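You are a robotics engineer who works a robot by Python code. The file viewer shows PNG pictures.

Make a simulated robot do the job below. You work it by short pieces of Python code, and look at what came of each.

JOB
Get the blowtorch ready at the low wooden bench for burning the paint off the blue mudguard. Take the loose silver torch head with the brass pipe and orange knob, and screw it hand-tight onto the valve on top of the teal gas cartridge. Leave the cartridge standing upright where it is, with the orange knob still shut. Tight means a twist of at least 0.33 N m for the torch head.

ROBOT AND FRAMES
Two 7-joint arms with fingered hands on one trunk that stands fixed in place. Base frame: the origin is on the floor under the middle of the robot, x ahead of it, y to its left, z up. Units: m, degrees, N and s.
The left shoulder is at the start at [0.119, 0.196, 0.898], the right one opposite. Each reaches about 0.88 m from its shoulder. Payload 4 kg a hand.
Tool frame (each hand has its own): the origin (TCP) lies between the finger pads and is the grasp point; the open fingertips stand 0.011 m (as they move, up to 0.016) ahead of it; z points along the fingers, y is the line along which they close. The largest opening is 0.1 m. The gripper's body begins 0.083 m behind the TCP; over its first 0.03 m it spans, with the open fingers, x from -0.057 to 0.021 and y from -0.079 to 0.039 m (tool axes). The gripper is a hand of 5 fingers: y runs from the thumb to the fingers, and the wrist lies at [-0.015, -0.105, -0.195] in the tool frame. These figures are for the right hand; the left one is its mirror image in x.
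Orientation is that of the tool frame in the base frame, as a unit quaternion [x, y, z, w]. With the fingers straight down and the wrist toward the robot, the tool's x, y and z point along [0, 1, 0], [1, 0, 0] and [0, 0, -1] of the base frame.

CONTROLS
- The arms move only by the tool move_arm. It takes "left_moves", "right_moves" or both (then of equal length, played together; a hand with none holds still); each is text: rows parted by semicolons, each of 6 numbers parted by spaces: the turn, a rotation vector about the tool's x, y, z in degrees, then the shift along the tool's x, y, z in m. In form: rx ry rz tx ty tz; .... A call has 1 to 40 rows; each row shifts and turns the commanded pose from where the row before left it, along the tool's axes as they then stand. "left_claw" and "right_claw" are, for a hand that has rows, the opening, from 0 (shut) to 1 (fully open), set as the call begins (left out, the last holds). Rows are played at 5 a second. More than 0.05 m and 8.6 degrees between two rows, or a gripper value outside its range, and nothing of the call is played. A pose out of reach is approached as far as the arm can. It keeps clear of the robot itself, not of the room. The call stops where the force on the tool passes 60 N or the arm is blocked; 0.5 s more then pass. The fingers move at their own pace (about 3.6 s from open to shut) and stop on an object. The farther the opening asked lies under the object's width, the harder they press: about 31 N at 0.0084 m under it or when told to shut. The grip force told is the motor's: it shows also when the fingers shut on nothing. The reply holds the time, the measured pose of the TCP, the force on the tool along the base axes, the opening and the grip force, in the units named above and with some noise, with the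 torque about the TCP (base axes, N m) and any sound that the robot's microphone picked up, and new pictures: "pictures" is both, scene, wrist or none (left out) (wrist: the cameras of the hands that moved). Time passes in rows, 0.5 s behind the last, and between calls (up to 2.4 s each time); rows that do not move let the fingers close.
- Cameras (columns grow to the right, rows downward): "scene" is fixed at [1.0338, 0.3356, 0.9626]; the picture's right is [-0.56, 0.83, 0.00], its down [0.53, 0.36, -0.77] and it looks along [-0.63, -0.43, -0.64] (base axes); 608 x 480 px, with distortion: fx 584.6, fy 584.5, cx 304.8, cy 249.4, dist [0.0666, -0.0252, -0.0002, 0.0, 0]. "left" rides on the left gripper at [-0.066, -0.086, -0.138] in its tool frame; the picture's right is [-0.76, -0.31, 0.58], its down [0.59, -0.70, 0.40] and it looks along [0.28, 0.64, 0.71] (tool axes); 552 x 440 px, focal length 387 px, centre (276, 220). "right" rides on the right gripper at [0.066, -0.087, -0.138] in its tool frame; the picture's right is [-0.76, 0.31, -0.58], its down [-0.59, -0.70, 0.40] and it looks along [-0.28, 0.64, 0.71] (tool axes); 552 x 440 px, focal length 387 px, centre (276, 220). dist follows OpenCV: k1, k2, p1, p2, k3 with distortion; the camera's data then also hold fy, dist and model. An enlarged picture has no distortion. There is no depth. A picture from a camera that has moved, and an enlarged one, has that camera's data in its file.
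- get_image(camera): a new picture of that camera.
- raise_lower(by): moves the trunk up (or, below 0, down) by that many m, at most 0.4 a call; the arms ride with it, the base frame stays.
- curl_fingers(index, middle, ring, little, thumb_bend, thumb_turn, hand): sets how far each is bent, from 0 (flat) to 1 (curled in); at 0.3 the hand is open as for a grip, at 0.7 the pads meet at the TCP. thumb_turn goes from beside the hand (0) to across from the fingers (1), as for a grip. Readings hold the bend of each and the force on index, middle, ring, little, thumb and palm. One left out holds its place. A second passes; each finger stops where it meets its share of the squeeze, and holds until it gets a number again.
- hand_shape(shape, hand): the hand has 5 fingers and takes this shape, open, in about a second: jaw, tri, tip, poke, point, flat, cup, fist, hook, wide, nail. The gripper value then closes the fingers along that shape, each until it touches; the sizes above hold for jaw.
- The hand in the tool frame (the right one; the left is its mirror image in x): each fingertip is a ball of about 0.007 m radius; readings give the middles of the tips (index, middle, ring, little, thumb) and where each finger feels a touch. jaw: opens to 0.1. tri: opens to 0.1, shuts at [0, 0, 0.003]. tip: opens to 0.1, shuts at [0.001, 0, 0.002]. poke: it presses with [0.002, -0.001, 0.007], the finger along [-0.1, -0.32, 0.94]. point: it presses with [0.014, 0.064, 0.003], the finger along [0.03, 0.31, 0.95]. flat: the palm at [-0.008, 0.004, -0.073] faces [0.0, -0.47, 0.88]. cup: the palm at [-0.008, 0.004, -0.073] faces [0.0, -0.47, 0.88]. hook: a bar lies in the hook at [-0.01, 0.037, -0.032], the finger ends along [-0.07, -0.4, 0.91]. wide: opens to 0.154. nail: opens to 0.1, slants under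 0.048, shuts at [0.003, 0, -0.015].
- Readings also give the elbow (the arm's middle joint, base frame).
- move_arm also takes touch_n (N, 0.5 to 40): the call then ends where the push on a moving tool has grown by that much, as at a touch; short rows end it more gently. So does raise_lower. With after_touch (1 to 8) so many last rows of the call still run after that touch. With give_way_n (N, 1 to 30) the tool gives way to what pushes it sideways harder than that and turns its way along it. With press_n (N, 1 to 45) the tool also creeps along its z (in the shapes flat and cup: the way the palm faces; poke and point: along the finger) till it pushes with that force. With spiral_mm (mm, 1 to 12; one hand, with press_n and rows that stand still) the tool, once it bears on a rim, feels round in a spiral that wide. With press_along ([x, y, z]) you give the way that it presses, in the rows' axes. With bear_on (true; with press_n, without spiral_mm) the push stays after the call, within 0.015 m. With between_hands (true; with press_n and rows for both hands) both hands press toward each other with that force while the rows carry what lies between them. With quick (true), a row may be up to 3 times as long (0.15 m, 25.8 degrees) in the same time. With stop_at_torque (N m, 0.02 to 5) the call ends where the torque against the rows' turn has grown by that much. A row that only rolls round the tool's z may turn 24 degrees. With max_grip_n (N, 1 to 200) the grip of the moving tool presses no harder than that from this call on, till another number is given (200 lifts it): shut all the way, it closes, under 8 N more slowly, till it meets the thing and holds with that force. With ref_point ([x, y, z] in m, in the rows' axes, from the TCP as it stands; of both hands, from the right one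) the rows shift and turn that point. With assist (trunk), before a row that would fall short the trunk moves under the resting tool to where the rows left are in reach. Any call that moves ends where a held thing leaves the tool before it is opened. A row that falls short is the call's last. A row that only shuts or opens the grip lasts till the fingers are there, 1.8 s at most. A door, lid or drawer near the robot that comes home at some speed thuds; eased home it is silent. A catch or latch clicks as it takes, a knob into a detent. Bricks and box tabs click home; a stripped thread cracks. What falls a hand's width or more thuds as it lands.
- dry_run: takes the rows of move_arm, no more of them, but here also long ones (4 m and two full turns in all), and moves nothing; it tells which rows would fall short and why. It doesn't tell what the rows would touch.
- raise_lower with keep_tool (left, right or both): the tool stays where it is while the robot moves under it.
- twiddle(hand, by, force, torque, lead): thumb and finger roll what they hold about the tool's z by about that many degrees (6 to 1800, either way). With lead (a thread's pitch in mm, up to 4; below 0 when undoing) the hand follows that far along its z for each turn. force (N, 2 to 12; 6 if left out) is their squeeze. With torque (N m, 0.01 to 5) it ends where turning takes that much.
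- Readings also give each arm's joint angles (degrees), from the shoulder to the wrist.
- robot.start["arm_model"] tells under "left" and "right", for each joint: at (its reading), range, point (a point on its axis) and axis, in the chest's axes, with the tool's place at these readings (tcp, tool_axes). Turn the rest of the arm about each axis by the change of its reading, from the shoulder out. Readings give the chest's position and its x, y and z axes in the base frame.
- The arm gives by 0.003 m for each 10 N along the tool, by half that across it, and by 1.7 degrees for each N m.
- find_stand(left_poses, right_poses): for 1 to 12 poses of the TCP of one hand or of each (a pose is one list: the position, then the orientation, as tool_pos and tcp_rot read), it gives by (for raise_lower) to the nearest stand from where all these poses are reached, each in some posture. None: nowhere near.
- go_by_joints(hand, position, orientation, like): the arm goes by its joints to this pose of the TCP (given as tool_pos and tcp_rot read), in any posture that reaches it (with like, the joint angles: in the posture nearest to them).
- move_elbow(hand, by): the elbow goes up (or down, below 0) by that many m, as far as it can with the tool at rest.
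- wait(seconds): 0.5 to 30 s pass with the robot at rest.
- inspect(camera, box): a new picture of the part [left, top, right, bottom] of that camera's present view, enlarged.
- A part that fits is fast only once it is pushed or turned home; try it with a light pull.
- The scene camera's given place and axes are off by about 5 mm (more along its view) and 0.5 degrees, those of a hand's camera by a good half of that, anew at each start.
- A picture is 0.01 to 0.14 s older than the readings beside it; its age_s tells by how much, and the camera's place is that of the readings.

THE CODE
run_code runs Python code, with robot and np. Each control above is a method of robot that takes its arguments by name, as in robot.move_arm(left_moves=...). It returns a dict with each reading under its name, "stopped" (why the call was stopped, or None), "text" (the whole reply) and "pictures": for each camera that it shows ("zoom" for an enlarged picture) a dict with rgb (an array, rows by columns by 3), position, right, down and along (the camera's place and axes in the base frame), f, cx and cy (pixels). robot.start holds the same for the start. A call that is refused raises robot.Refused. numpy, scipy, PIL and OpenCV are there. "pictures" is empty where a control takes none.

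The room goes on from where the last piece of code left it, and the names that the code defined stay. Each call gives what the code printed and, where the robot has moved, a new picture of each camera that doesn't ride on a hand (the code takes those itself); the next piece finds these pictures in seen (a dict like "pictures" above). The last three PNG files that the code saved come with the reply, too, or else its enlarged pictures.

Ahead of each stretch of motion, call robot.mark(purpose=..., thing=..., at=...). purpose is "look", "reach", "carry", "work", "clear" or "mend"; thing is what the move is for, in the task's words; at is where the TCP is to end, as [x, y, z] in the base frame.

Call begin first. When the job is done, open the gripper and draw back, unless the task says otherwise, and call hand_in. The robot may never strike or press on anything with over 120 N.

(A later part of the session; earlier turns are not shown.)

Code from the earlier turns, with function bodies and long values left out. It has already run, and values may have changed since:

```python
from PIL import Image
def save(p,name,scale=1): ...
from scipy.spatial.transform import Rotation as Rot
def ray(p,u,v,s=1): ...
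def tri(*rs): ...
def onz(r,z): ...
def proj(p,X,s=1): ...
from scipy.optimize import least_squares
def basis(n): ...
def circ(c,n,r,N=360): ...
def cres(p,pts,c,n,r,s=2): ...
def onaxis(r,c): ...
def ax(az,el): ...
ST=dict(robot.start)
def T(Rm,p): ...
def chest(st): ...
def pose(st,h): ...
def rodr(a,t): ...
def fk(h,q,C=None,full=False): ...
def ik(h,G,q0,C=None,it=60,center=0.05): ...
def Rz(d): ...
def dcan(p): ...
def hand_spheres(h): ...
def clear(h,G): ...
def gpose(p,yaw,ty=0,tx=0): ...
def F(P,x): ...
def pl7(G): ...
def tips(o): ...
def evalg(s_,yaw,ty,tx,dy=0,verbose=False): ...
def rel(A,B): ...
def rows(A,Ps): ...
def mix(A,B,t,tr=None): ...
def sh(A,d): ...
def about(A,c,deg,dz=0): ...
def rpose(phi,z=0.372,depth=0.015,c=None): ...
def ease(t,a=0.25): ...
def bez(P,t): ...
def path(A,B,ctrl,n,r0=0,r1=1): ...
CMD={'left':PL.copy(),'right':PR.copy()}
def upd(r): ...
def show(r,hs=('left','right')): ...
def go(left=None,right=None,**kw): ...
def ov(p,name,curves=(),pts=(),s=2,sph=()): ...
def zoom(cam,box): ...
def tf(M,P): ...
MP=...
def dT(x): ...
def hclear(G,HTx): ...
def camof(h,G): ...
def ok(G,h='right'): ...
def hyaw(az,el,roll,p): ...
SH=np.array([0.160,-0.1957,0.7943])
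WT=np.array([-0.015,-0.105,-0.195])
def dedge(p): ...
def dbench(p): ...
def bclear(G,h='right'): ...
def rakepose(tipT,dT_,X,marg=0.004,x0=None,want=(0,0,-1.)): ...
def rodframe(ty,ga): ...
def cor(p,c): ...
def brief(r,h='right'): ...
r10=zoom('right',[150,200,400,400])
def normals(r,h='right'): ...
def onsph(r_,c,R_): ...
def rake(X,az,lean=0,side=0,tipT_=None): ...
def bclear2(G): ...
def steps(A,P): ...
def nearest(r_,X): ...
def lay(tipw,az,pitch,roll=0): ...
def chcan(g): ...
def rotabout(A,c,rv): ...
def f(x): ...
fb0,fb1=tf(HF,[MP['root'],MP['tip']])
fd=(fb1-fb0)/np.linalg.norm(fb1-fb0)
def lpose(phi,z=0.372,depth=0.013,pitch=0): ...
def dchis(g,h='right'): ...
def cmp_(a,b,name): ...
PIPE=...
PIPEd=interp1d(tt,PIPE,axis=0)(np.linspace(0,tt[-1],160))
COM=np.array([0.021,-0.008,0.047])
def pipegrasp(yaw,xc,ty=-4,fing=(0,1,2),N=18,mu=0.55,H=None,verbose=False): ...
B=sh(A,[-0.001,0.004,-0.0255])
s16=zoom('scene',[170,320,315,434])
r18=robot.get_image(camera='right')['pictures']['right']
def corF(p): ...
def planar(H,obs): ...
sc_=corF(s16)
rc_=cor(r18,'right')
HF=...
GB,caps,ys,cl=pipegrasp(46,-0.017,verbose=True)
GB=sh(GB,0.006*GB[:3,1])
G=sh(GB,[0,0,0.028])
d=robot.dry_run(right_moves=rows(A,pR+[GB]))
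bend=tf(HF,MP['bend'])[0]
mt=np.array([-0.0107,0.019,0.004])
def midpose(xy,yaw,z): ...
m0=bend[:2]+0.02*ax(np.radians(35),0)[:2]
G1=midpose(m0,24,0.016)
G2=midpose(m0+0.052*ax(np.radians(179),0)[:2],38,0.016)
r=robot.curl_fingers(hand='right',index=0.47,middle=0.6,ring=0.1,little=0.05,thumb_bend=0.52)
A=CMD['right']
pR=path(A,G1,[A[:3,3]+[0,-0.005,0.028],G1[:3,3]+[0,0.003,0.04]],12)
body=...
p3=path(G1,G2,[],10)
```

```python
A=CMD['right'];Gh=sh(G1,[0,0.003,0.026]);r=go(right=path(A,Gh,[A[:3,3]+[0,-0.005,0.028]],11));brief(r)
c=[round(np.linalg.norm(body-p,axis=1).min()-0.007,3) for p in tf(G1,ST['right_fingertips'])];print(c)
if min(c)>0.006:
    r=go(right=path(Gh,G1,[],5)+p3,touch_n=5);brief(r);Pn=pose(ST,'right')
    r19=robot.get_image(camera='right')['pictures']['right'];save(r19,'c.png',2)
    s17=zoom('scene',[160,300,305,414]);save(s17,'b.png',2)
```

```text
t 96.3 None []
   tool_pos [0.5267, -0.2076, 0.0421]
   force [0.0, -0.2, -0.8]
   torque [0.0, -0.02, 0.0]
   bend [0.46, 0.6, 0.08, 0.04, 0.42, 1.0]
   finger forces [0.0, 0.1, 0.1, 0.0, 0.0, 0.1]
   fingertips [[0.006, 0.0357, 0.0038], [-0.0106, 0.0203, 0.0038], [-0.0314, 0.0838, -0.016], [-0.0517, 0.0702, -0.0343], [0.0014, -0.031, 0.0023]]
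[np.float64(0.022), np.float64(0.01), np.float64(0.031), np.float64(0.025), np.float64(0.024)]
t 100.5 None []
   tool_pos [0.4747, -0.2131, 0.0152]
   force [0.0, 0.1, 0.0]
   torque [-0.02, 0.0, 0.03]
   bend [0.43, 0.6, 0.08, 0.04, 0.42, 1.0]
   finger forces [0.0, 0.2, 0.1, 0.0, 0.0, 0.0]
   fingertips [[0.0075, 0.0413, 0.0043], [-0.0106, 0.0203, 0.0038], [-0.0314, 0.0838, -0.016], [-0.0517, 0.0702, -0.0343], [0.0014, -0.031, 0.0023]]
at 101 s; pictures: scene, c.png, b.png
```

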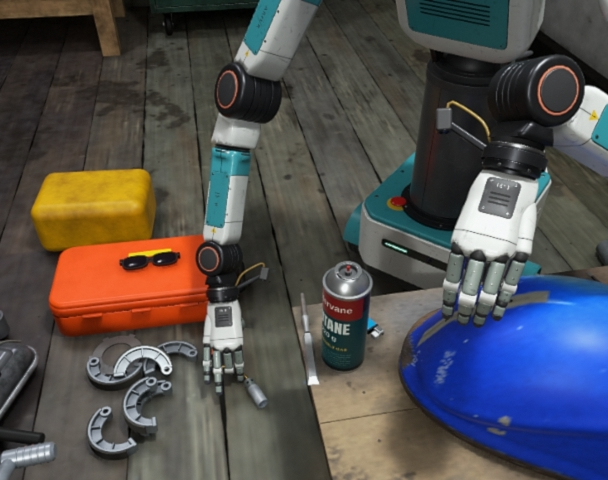

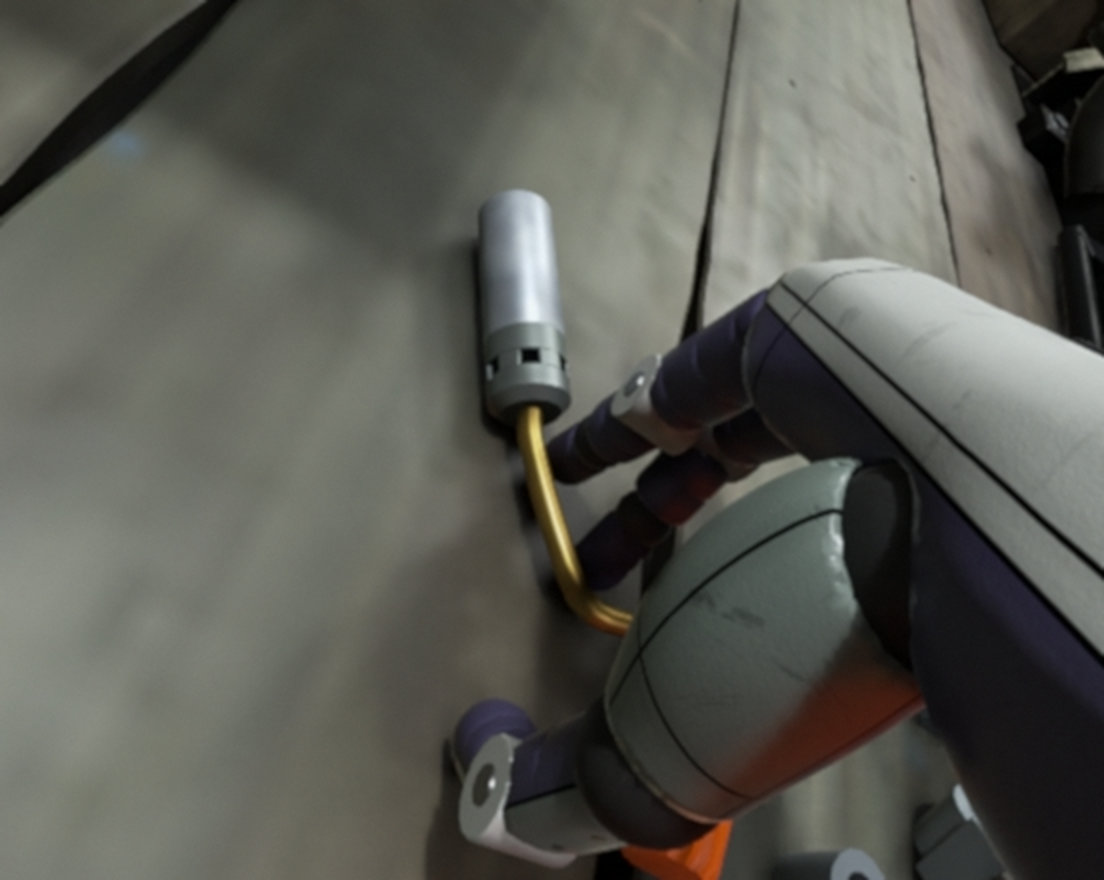

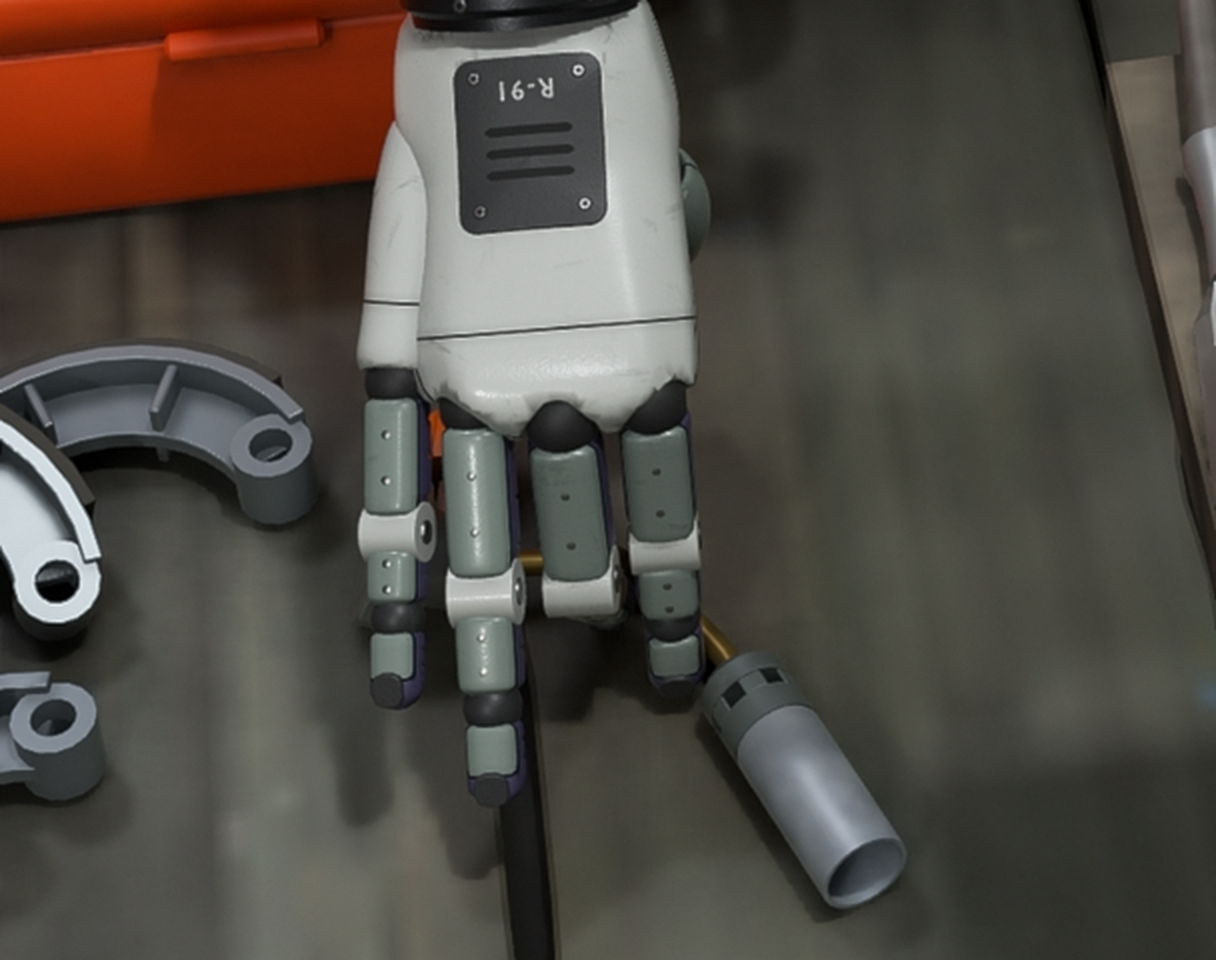

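```python
sc_=corF(s17);rc_=cor(r19,'right')
H_=sh(about(HF,tf(HF,COM)[0],-28),[-0.035,0,0])
HF=planar(H_,[(sc_,'tip',(866,872),0.4),(rc_,'tip',(515,212),1),(rc_,'root',(529,407),1)])
def curveres(p,pts,C3,s=2):
    P=proj(p,C3,s);A_=P[:-1];D=P[1:]-A_;out=[]
    for q in np.array(pts,float):
        t=np.clip(((q-A_)*D).sum(1)/(D*D).sum(1),0,1);E=q-(A_+t[:,None]*D);d=np.linalg.norm(E,axis=1);i=d.argmin();out.append(d[i]*np.sign(D[i,0]*E[i,1]-D[i,1]*E[i,0]))
    return np.array(out)
r20=zoom('right',[200,180,380,323]);rz=cor(r20,'right')
ov(rz,'c.png',[tf(HF,PIPE)],sph=[(p,0.007) for p in tf(Pn,ST['right_fingertips'])])
print(tf(np.linalg.inv(Pn)@HF,PIPE))
fb0,fb1=tf(HF,[MP['root'],MP['tip']]);baz=np.degrees(np.arctan2(*(fb1-fb0)[1::-1]));print(baz)
for dy in (40,44,48,52):
    for xc in (-0.014,-0.017,-0.02): print(dy,xc,pipegrasp(baz-85.75+dy,xc,N=20)[1:])
```

```text
[-0.0038 -0.004   4.12  ] [ 3.6  3.   0.1  2.9  0.  -0.1]
[[-0.0405  0.0092 -0.0004]
 [-0.0332  0.0093  0.0008]
 [-0.0252  0.0092  0.0023]
 [-0.0191  0.0079  0.0028]
 [-0.0131  0.0069  0.0025]
 [-0.0099  0.0076  0.0029]
 [-0.0061  0.0101  0.0036]
 [-0.0008  0.0156  0.0043]
 [ 0.0079  0.0255  0.0052]
 [ 0.0163  0.0364  0.0054]
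 [ 0.0187  0.0404  0.0053]
 [ 0.021   0.0457  0.0049]]
65.12834037940083
40 -0.014 ([4.2, 2.5, 2.2], [np.float64(0.0188), np.float64(0.009), np.float64(0.0154), np.float64(-0.0026)], np.float64(0.0051))
40 -0.017 ([4.5, 3.5, 3.0], [np.float64(0.0208), np.float64(0.0106), np.float64(0.0144), np.float64(-0.001)], np.float64(0.008))
40 -0.02 ([4.1, 3.1, 2.6], [np.float64(0.0228), np.float64(0.0124), np.float64(0.0128), np.float64(0.0008)], np.float64(0.0108))
44 -0.014 ([4.8, 3.8, 3.3], [np.float64(0.0212), np.float64(0.0098), np.float64(0.0142), np.float64(-0.0016)], np.float64(0.0063))
44 -0.017 ([4.9, 3.9, 3.5], [np.float64(0.0234), np.float64(0.0116), np.float64(0.0134), np.float64(0.0002)], np.float64(0.0092))
44 -0.02 ([4.8, 4.0, 3.4], [np.float64(0.0258), np.float64(0.0136), np.float64(0.012), np.float64(0.0022)], np.float64(0.0121))
48 -0.014 ([5.4, 4.5, 4.0], [np.float64(0.0238), np.float64(0.0104), np.float64(0.013), np.float64(-0.0008)], np.float64(0.0076))
48 -0.017 ([5.3, 4.6, 4.0], [np.float64(0.0266), np.float64(0.0126), np.float64(0.0124), np.float64(0.0014)], np.float64(0.0105))
48 -0.02 ([4.9, 4.7, 4.0], [np.float64(0.0292), np.float64(0.015), np.float64(0.011), np.float64(0.0038)], np.float64(0.0133))
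52 -0.014 ([5.6, 5.6, 4.9], [np.float64(0.027), np.float64(0.0114), np.float64(0.012), np.float64(0.0002)], np.float64(0.009))
52 -0.017 ([5.3, 5.1, 4.4], [np.float64(0.03), np.float64(0.014), np.float64(0.0114), np.float64(0.0028)], np.float64(0.0118))
52 -0.02 ([4.8, 6.3, 5.3], [np.float64(0.0336), np.float64(0.0166), np.float64(0.0102), np.float64(0.0054)], np.float64(0.0146))
at 101 s; pictures: c.png
```

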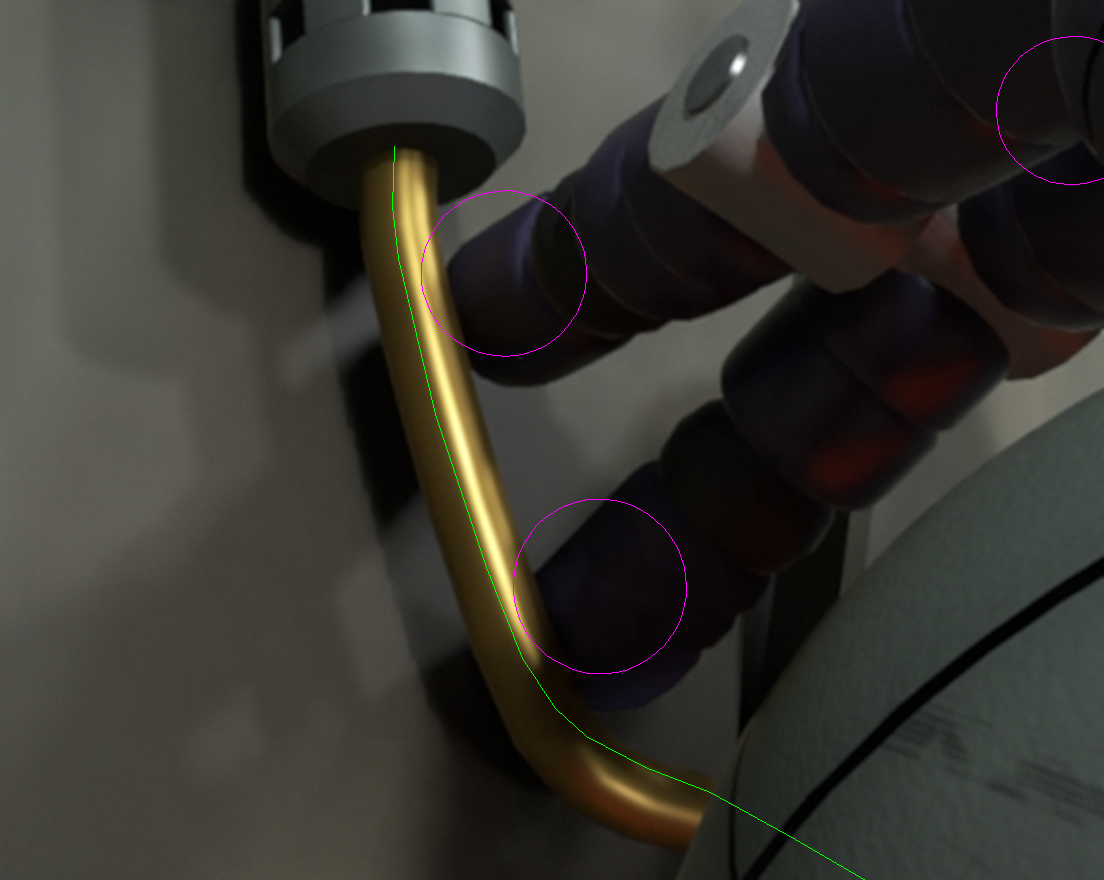

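```python
CAMX={'right':np.zeros(6),'left':np.zeros(6)}
def camT(h,p,G=np.eye(4),x=None):
    x=CAMX[h] if x is None else x;s_=1 if h=='left' else -1
    c0_=camof(h,np.eye(4));Rc=np.c_[c0_['right'],c0_['down'],c0_['along']];pos=np.array([-0.066*s_,-0.0865,-0.138])+Rc@x[3:];Rc=Rc@Rot.from_rotvec(x[:3]).as_matrix()
    q=dict(p);q['position']=tf(G,pos)[0];q['right'],q['down'],q['along']=(G[:3,:3]@Rc).T;return q
cal=[(r10,(553,240),(0.0058,0.0238,0.0036)),(r10,(668,328),(-0.0109,0.0237,0.0038)),(r10,(447,672),(-0.0003,-0.0247,0.0029)),(r10,(537,285),(0.0057,0.018,0.0038)),(r10,(636,427),(-0.011,0.0113,0.004)),(r20,(525,310),(0.0075,0.0413,0.0043)),(r20,(615,632),(-0.0106,0.0203,0.0038))]
s=least_squares(lambda x:np.r_[np.concatenate([(proj(camT('right',p,x=x),X,2)[0]-q)/4 for p,q,X in cal]),x[:3]/0.006,x[3:]/0.003],np.zeros(6));CAMX['right']=s.x;print(s.x,s.fun.round(1))
rz=camT('right',r20,Pn);rc_=camT('right',r19,Pn)
pp=[(399,200),(403,270),(422,350),(450,450),(483,560),(520,670),(545,730),(580,775),(630,803),(690,815)]
c=tf(HF,COM)[0]
def mk(x): return sh(about(HF,c,x[2]),[x[0],x[1],0])@dT(np.r_[x[3:6],0,0,0])
def f(x):
    H_=mk(x);return np.r_[curveres(rz,pp,tf(H_,PIPEd)),proj(rz,tf(H_,MP['root']),2)[0]-[402,165],2*(proj(rc_,tf(H_,MP['tip']),2)[0]-[515,210]),x[3:6]*400]
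s=least_squares(f,np.zeros(6));print(s.x,s.fun.round(1));HF=mk(s.x)
ov(rz,'c.png',[tf(HF,PIPE)],sph=[(p,0.007) for p in tf(Pn,ST['right_fingertips'])])
print(tf(np.linalg.inv(Pn)@HF,PIPE),tf(HF,PIPE)[:,2])
print([tf(np.linalg.inv(Pn),onz(ray(rz,*q,2),0.011))[0] for q in pp])
```

```text
[ 0.0066 -0.0078 -0.0095 -0.0016 -0.0025 -0.0006] [ 1.7  2.2  0.3  1.4  0.7  1.2  1.5  1.3  0.4 -0.7 -2.2 -1.3 -1.5 -2.9  1.1 -1.3 -1.6 -0.5 -0.8 -0.2]
[-0.0015 -0.      1.8118  0.0231  0.0113 -0.0158] [-0.9  0.3  2.3  5.9  3.2  0.4 -4.6 -7.  -5.5  6.3 -1.1  2.   2.6  4.3  9.2  4.5 -6.3]
[[-0.0401  0.0089 -0.001 ]
 [-0.0327  0.0087  0.    ]
 [-0.0247  0.0084  0.0013]
 [-0.0187  0.0068  0.0017]
 [-0.0127  0.0057  0.0014]
 [-0.0095  0.0062  0.0017]
 [-0.0056  0.0086  0.0022]
 [-0.      0.014   0.0027]
 [ 0.009   0.0236  0.0032]
 [ 0.0178  0.0342  0.003 ]
 [ 0.0203  0.0382  0.0028]
 [ 0.0227  0.0433  0.0022]] [0.0141 0.0134 0.0125 0.0125 0.0132 0.013  0.0127 0.0125 0.0124 0.013  0.0134 0.014 ]
[array([0.0207, 0.0431, 0.0051]), array([0.0178, 0.0372, 0.005 ]), array([0.0134, 0.0315, 0.0048]), array([0.0078, 0.0249, 0.0045]), array([0.0016, 0.0179, 0.0042]), array([-0.0047,  0.0114,  0.0039]), array([-0.0084,  0.0081,  0.0037]), array([-0.0125,  0.0066,  0.0035]), array([-0.0174,  0.007 ,  0.0033]), array([-0.0228,  0.0092,  0.003 ])]
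at 101 s; pictures: c.png
```

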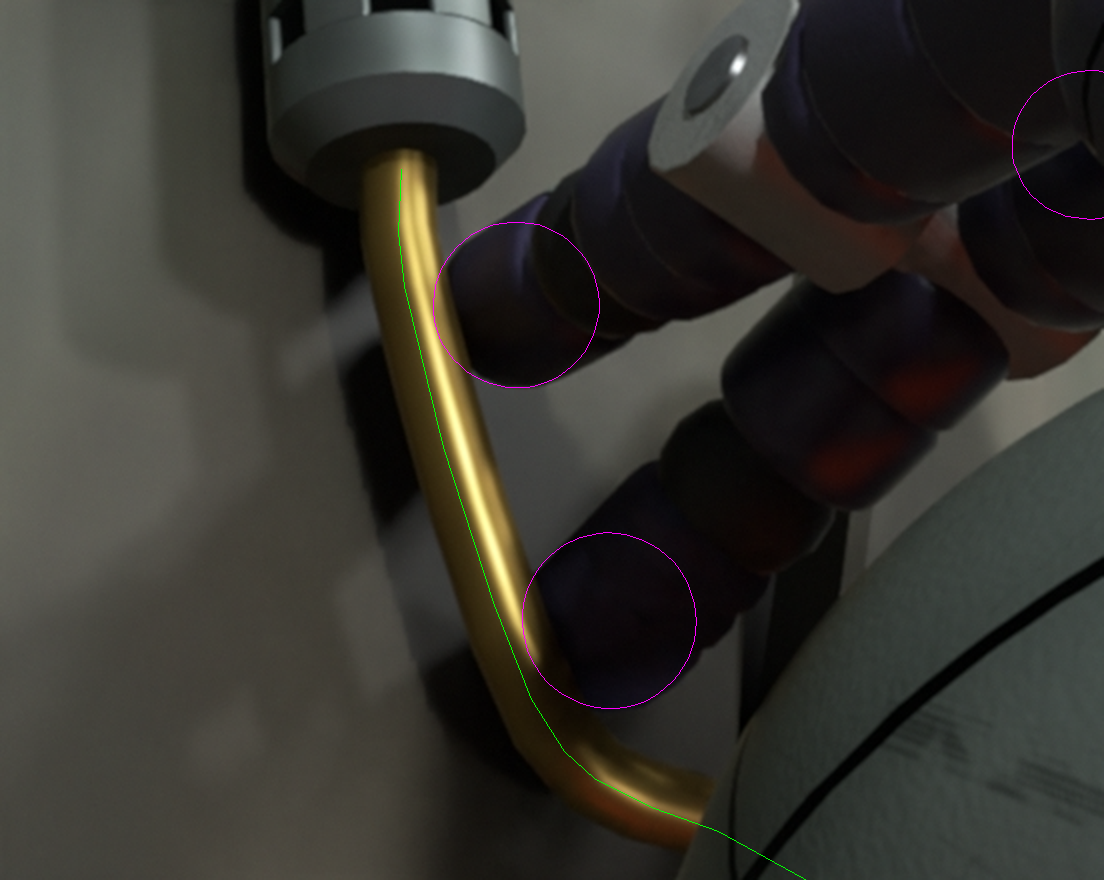

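```python
bend=tf(HF,MP['bend'])[0]
G=gpose(bend,31,-4,0);G[:3,3]-=G[:3,:3]@[-0.015,-0.0065,0];G[2,3]=0.0137;GB=G;print(GB[:3,3],np.linalg.norm(tf(GB,WT)[0]-SH))
r=robot.curl_fingers(hand='right',ring=0.56,thumb_bend=0.6);upd(r)
A=CMD['right'];r=go(right=path(A,GB,[],5)+[GB]);brief(r)
r=robot.curl_fingers(hand='right',index=0.565,middle=0.69,ring=0.69,thumb_bend=0.665);upd(r);brief(r);Pn=pose(ST,'right')
r21=zoom('right',[200,210,380,353]);ov(camT('right',r21,Pn),'c.png',[tf(HF,PIPE)],sph=[(p,0.007) for p in tf(Pn,ST['right_fingertips'])])
print(tf(np.linalg.inv(Pn)@HF,PIPE))
```

```text
[ 0.4838 -0.2019  0.0137] 0.6431681220932989
t 103.6 None []
   tool_pos [0.484, -0.2017, 0.0125]
   force [0.9, 0.0, -0.1]
   torque [-0.04, 0.03, -0.02]
   bend [0.43, 0.61, 0.54, 0.04, 0.48, 1.0]
   finger forces [0.0, 0.0, 0.0, 0.0, 0.0, 0.0]
   fingertips [[0.0075, 0.0413, 0.0043], [-0.0106, 0.0185, 0.0024], [-0.0289, 0.0271, 0.0007], [-0.0517, 0.0702, -0.0343], [0.0005, -0.0206, 0.0026]]
t 104.9 None []
   tool_pos [0.4835, -0.2021, 0.0122]
   force [1.0, 0.7, 0.2]
   mean force [0.52, 0.11, 1.42]
   torque [-0.02, -0.01, -0.04]
   bend [0.48, 0.71, 0.69, 0.04, 0.63, 1.0]
   finger forces [0.1, 0.3, 0.1, 0.0, 0.2, 0.0]
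   fingertips [[0.0074, 0.0312, 0.0057], [-0.0096, 0.0044, 0.0025], [-0.0267, 0.0088, 0.0013], [-0.0517, 0.0702, -0.0343], [0.0018, -0.0124, 0.0025]]
[[-0.0434  0.0003 -0.0049]
 [-0.0361 -0.0008 -0.0037]
 [-0.0282 -0.002  -0.0023]
 [-0.0224 -0.0043 -0.0019]
 [-0.0166 -0.0061 -0.0021]
 [-0.0133 -0.0059 -0.0018]
 [-0.0092 -0.004  -0.0011]
 [-0.0031  0.0006 -0.0005]
 [ 0.007   0.0092  0.0003]
 [ 0.0169  0.0186  0.0004]
 [ 0.0199  0.0223  0.0003]
 [ 0.0229  0.0272 -0.0001]]
at 105 s; pictures: scene, c.png
```

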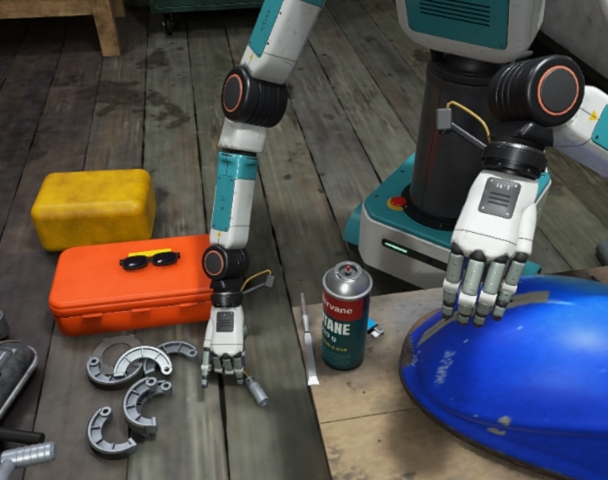

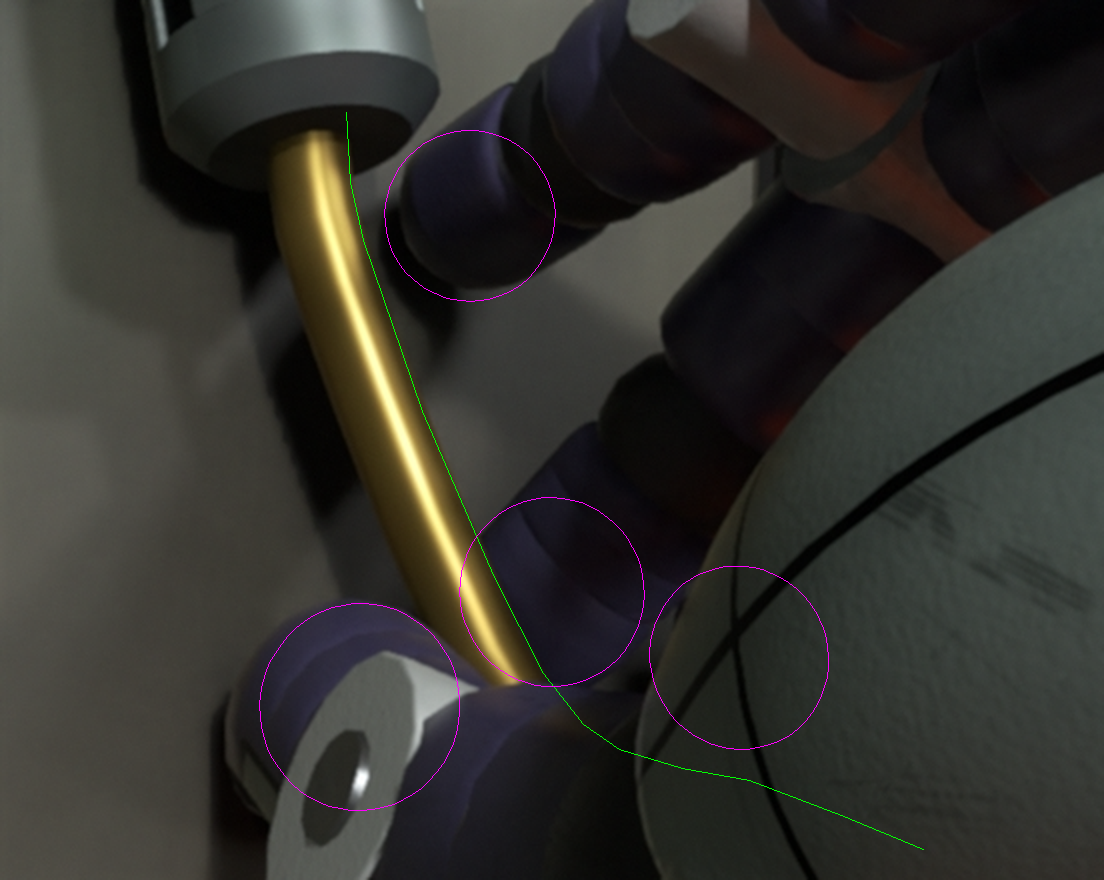

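```python
A=sh(CMD['right'],[0,0,0.0012]);r=go(right=[A]*3,max_grip_n=22);brief(r)
r=robot.curl_fingers(hand='right',index=0.59);upd(r);brief(r);Pn=pose(ST,'right')
r21=zoom('right',[200,210,380,353]);ov(camT('right',r21,Pn),'c.png',[tf(HF,PIPE)],sph=[(p,0.007) for p in tf(Pn,ST['right_fingertips'])])
```

```text
t 105.6 None []
   tool_pos [0.4837, -0.2018, 0.0128]
   force [0.1, -0.8, -0.1]
   mean force [-0.11, 0.15, -0.31]
   torque [-0.02, 0.01, 0.01]
   bend [0.48, 0.69, 0.69, 0.04, 0.63, 1.0]
   finger forces [0.1, 0.1, 0.0, 0.0, 0.2, 0.0]
   fingertips [[0.0074, 0.0312, 0.0057], [-0.0103, 0.0084, 0.0038], [-0.0267, 0.0088, 0.0013], [-0.0517, 0.0702, -0.0343], [0.0018, -0.0124, 0.0025]]
t 106.6 None []
   tool_pos [0.4837, -0.2019, 0.0128]
   force [0.1, 0.0, 0.6]
   mean force [-0.04, 0.14, 0.04]
   torque [0.01, 0.0, 0.03]
   bend [0.54, 0.69, 0.69, 0.04, 0.63, 1.0]
   finger forces [0.1, 0.1, 0.0, 0.1, 0.1, 0.0]
   fingertips [[0.0072, 0.0251, 0.0053], [-0.0103, 0.0084, 0.0038], [-0.0267, 0.0088, 0.0013], [-0.0517, 0.0702, -0.0343], [0.0018, -0.0124, 0.0025]]
at 107 s; pictures: scene, c.png
```

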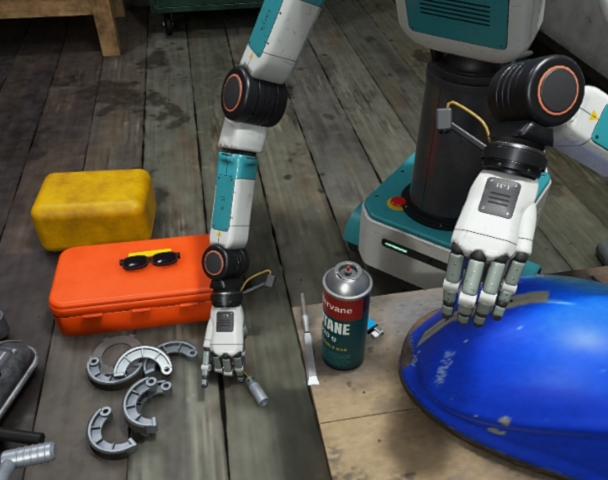

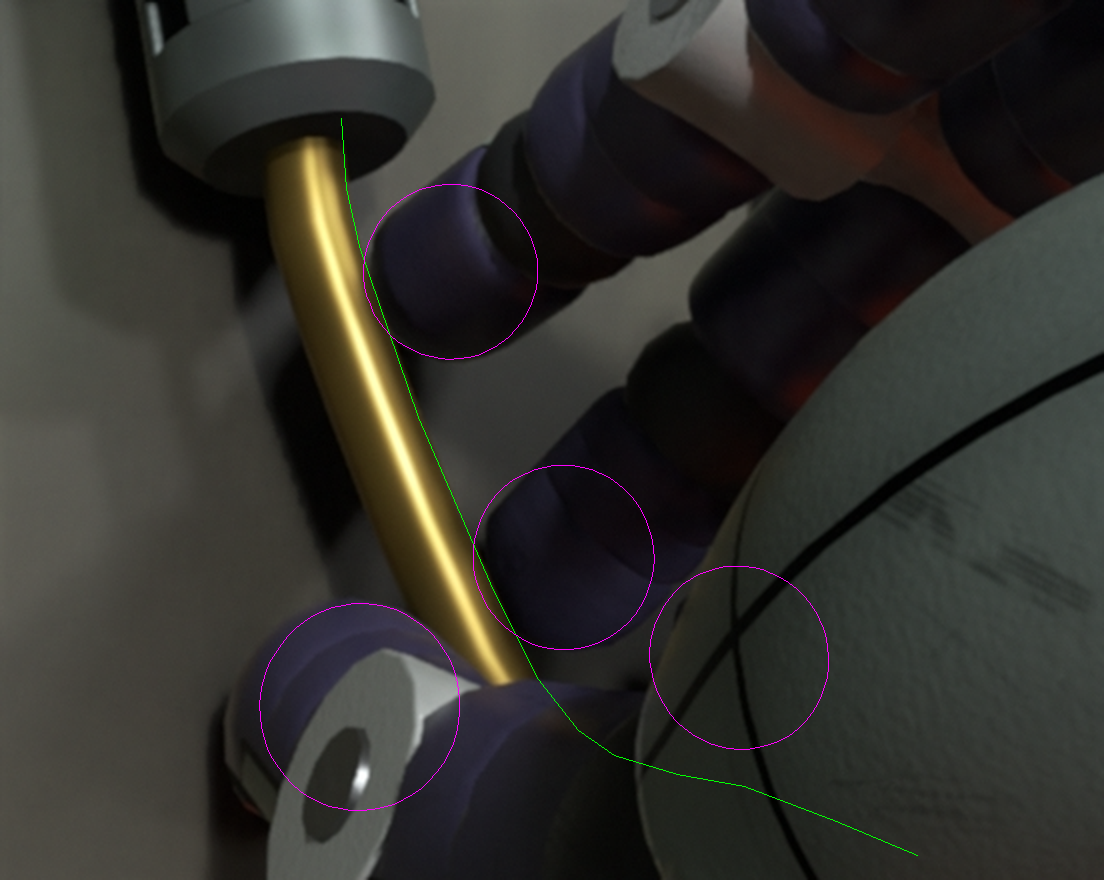

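```python
r=robot.curl_fingers(hand='right',index=0.70,middle=0.775,ring=0.775,thumb_bend=0.705);upd(r);brief(r);normals(r)
r=robot.wait(seconds=1);upd(r);brief(r);normals(r);Pn=pose(ST,'right')
r22=zoom('right',[200,210,380,353]);ov(camT('right',r22,Pn),'c.png',[tf(HF,PIPE)],sph=[(p,0.007) for p in tf(Pn,ST['right_fingertips'])])
r22f=robot.get_image(camera='right')['pictures']['right']
s18=zoom('scene',[160,300,305,414]);save(s18,'b.png',2)
```

```text
t 107.7 None []
   tool_pos [0.4837, -0.2019, 0.0127]
   force [-0.3, -0.5, 0.5]
   mean force [0.04, 0.09, 0.08]
   torque [0.0, -0.05, 0.01]
   bend [0.66, 0.75, 0.76, 0.04, 0.69, 1.0]
   finger forces [5.4, 3.5, 3.0, 0.0, 11.5, 0.0]
   fingertips [[0.0068, 0.0118, 0.0038], [-0.0095, -0.0022, -0.003], [-0.026, -0.0044, -0.007], [-0.0517, 0.0702, -0.0343], [0.004, -0.0108, 0.005]]
   touch [[0.011, 0.0101, -0.0001], [-0.0065, -0.0054, -0.0026], [-0.0266, -0.0088, -0.0044], None, [0.0015, -0.0098, -0.0008]]
   n 0 [ 0.7  -0.28 -0.65] 0.006
   n 1 [ 0.68 -0.73  0.09] 0.0044
   n 2 [-0.12 -0.86  0.51] 0.0051
   n 4 [-0.39  0.16 -0.91] 0.0064
t 108.7 None []
   tool_pos [0.4837, -0.2018, 0.0127]
   force [-0.3, 0.6, -0.3]
   mean force [0.25, 0.05, -0.37]
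   torque [0.04, 0.04, -0.01]
   bend [0.66, 0.76, 0.77, 0.04, 0.68, 1.0]
   finger forces [5.7, 3.5, 3.5, 0.1, 12.1, 0.0]
   fingertips [[0.0068, 0.0118, 0.0038], [-0.0095, -0.0022, -0.003], [-0.0266, -0.0052, -0.0067], [-0.0517, 0.0702, -0.0343], [0.0028, -0.0117, 0.0024]]
   touch [[0.0106, 0.0093, -0.0009], [-0.0059, -0.0066, -0.0019], [-0.0266, -0.0084, -0.0043], None, [0.0007, -0.0093, -0.0018]]
   n 0 [ 0.58 -0.38 -0.72] 0.0065
   n 1 [ 0.62 -0.76  0.19] 0.0058
   n 2 [ 0.  -0.8  0.6] 0.004
   n 4 [-0.4   0.46 -0.8 ] 0.0053
at 109 s; pictures: scene, c.png, b.png
```

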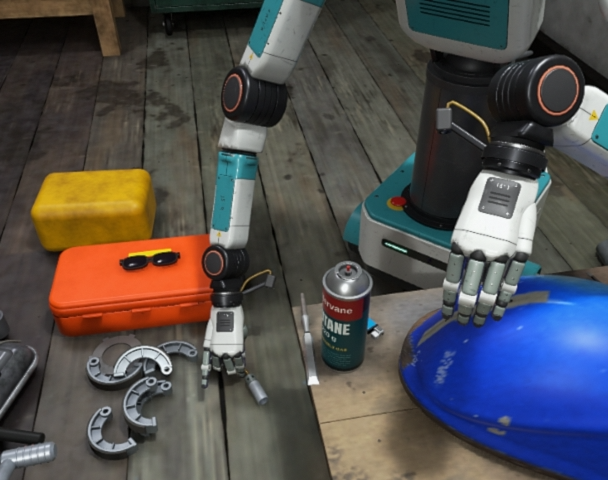

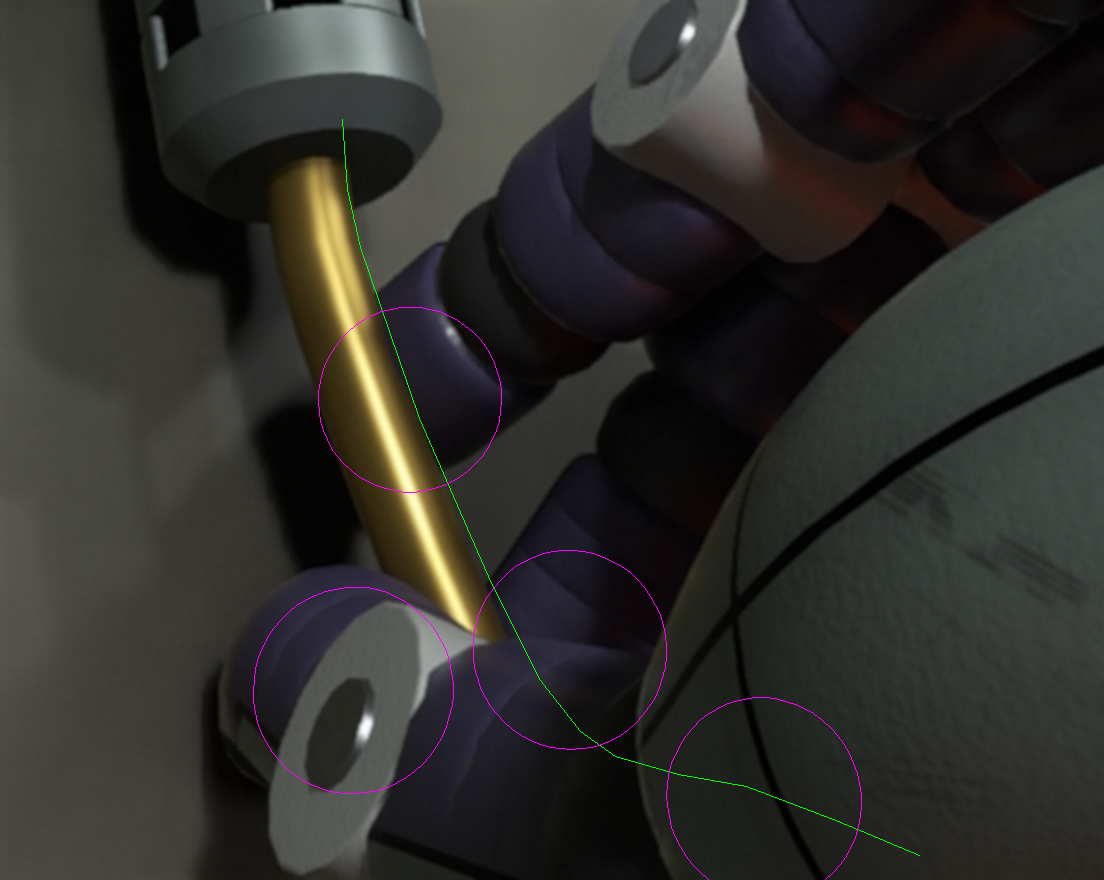

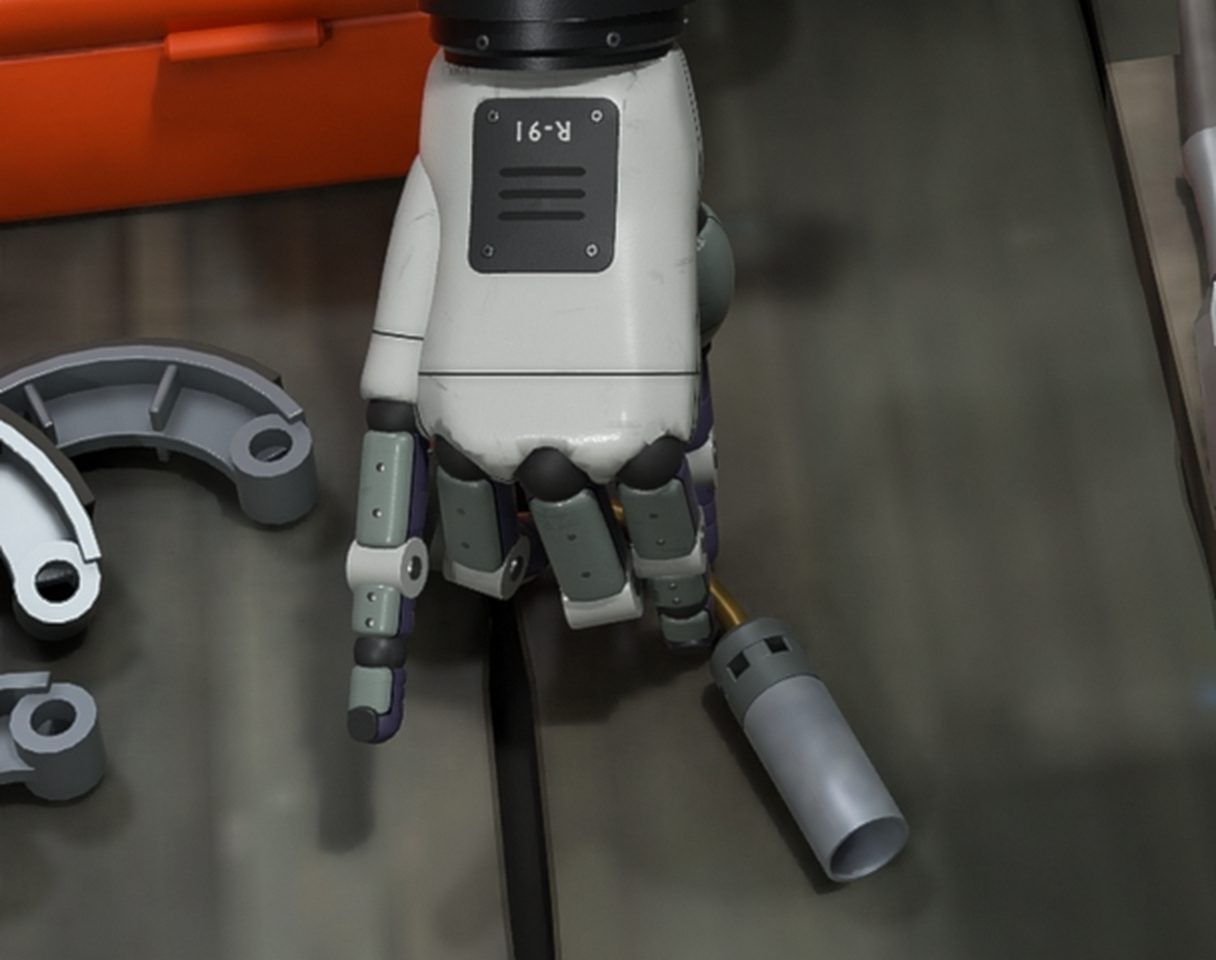

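```python
A=CMD['right'];G=sh(A,[0,0,0.03])
r=go(right=path(A,G,[],8)+[G]*3);brief(r);normals(r);Pn=pose(ST,'right')
r23f=robot.get_image(camera='right')['pictures']['right'];cmp_(r22f,r23f,'a.png')
s19=zoom('scene',[160,290,305,404]);save(s19,'b.png',2)
```

```text
t 110.9 stopped in row 10 (right hand): the held thing left the tool; the commanded pose is now the measured one []
   tool_pos [0.484, -0.2026, 0.0435]
   force [-0.2, -0.3, -1.5]
   mean force [0.21, -0.01, -0.76]
   torque [0.02, -0.01, -0.02]
   bend [0.71, 0.76, 0.76, 0.04, 0.71, 1.0]
   finger forces [0.8, 0.1, 0.1, 0.0, 0.1, 0.1]
   fingertips [[0.0074, 0.0041, 0.0007], [-0.0084, -0.0042, -0.0045], [-0.026, -0.0046, -0.0066], [-0.0517, 0.0702, -0.0343], [0.0007, -0.0093, 0.0032]]
   touch [[0.0083, 0.0007, -0.0059], None, None, None, None]
   n 0 [ 0.12 -0.45 -0.88] 0.0075
at 111 s; pictures: scene, a.png, b.png
```

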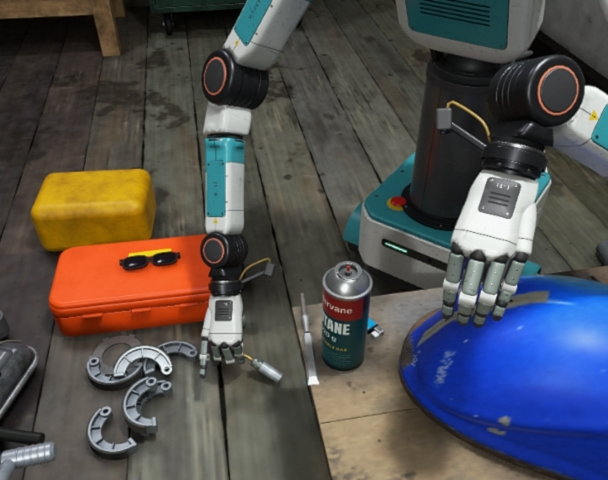

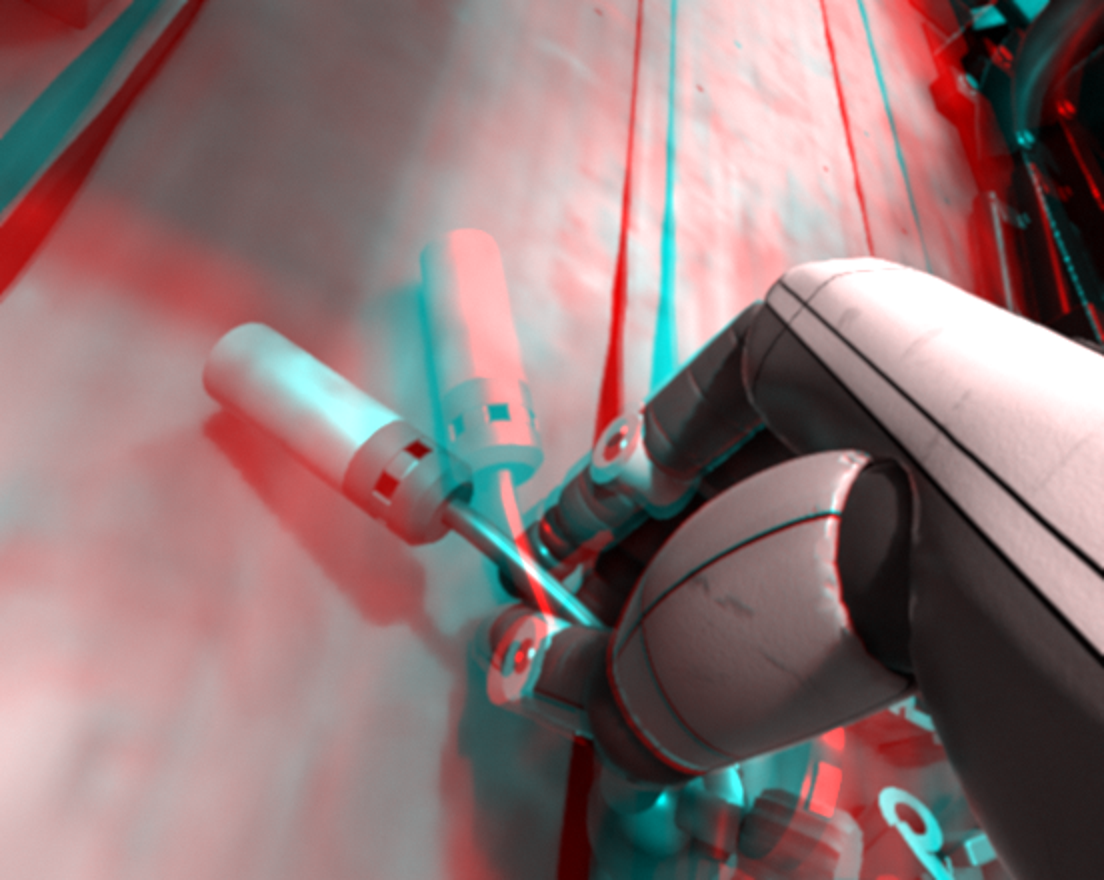

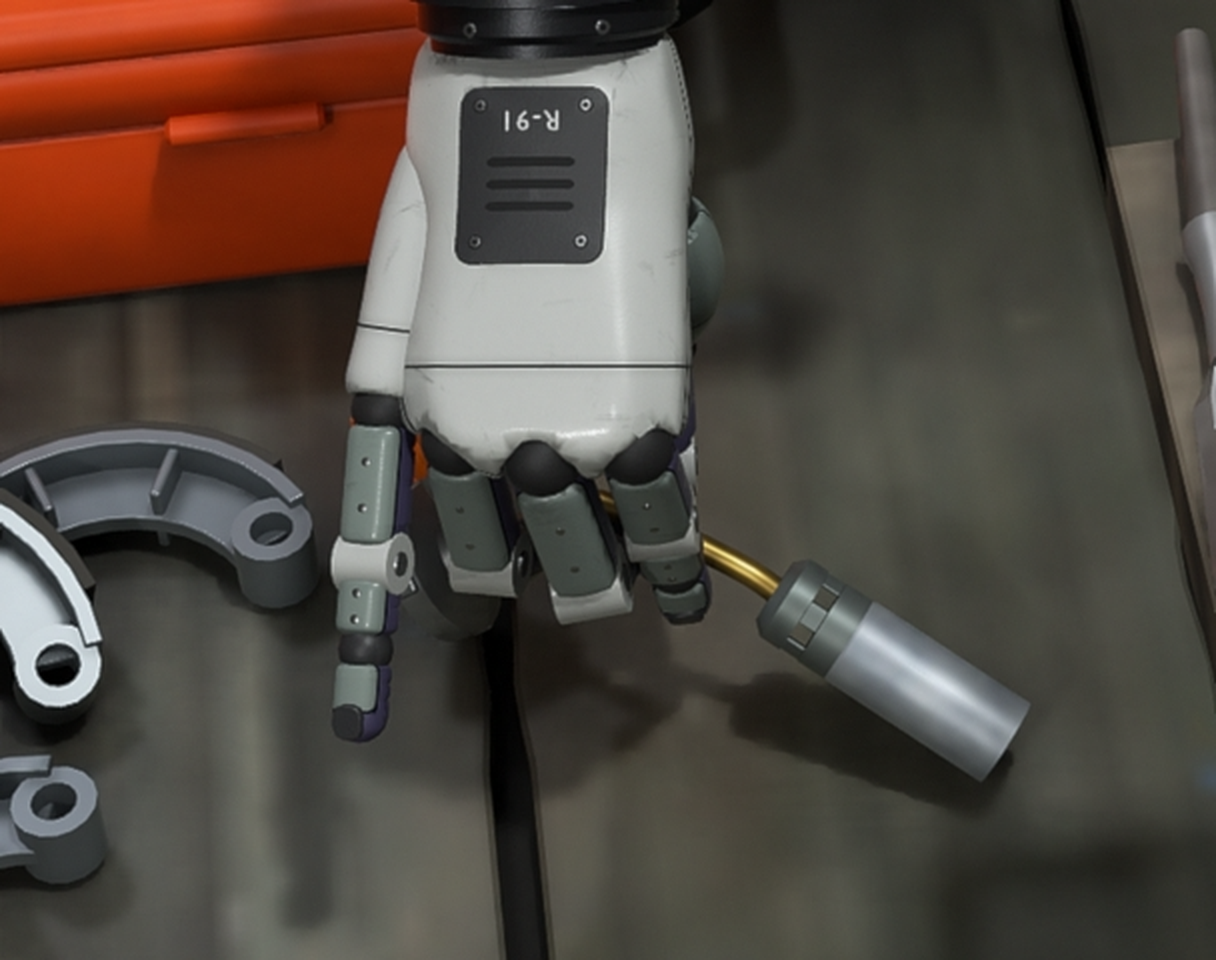

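```python
r24=zoom('right',[90,140,466,440]);im=Image.fromarray(np.clip(255*(r24['rgb']/255.)**0.6,0,255).astype(np.uint8)).resize((1104,880),Image.LANCZOS);im.save('c.png')
s20=zoom('scene',[190,315,290,394]);Image.fromarray(np.clip(255*(s20['rgb']/255.)**0.6,0,255).astype(np.uint8)).resize((1216,960),Image.LANCZOS).save('b.png')
```

```text
at 111 s; pictures: c.png, b.png
```

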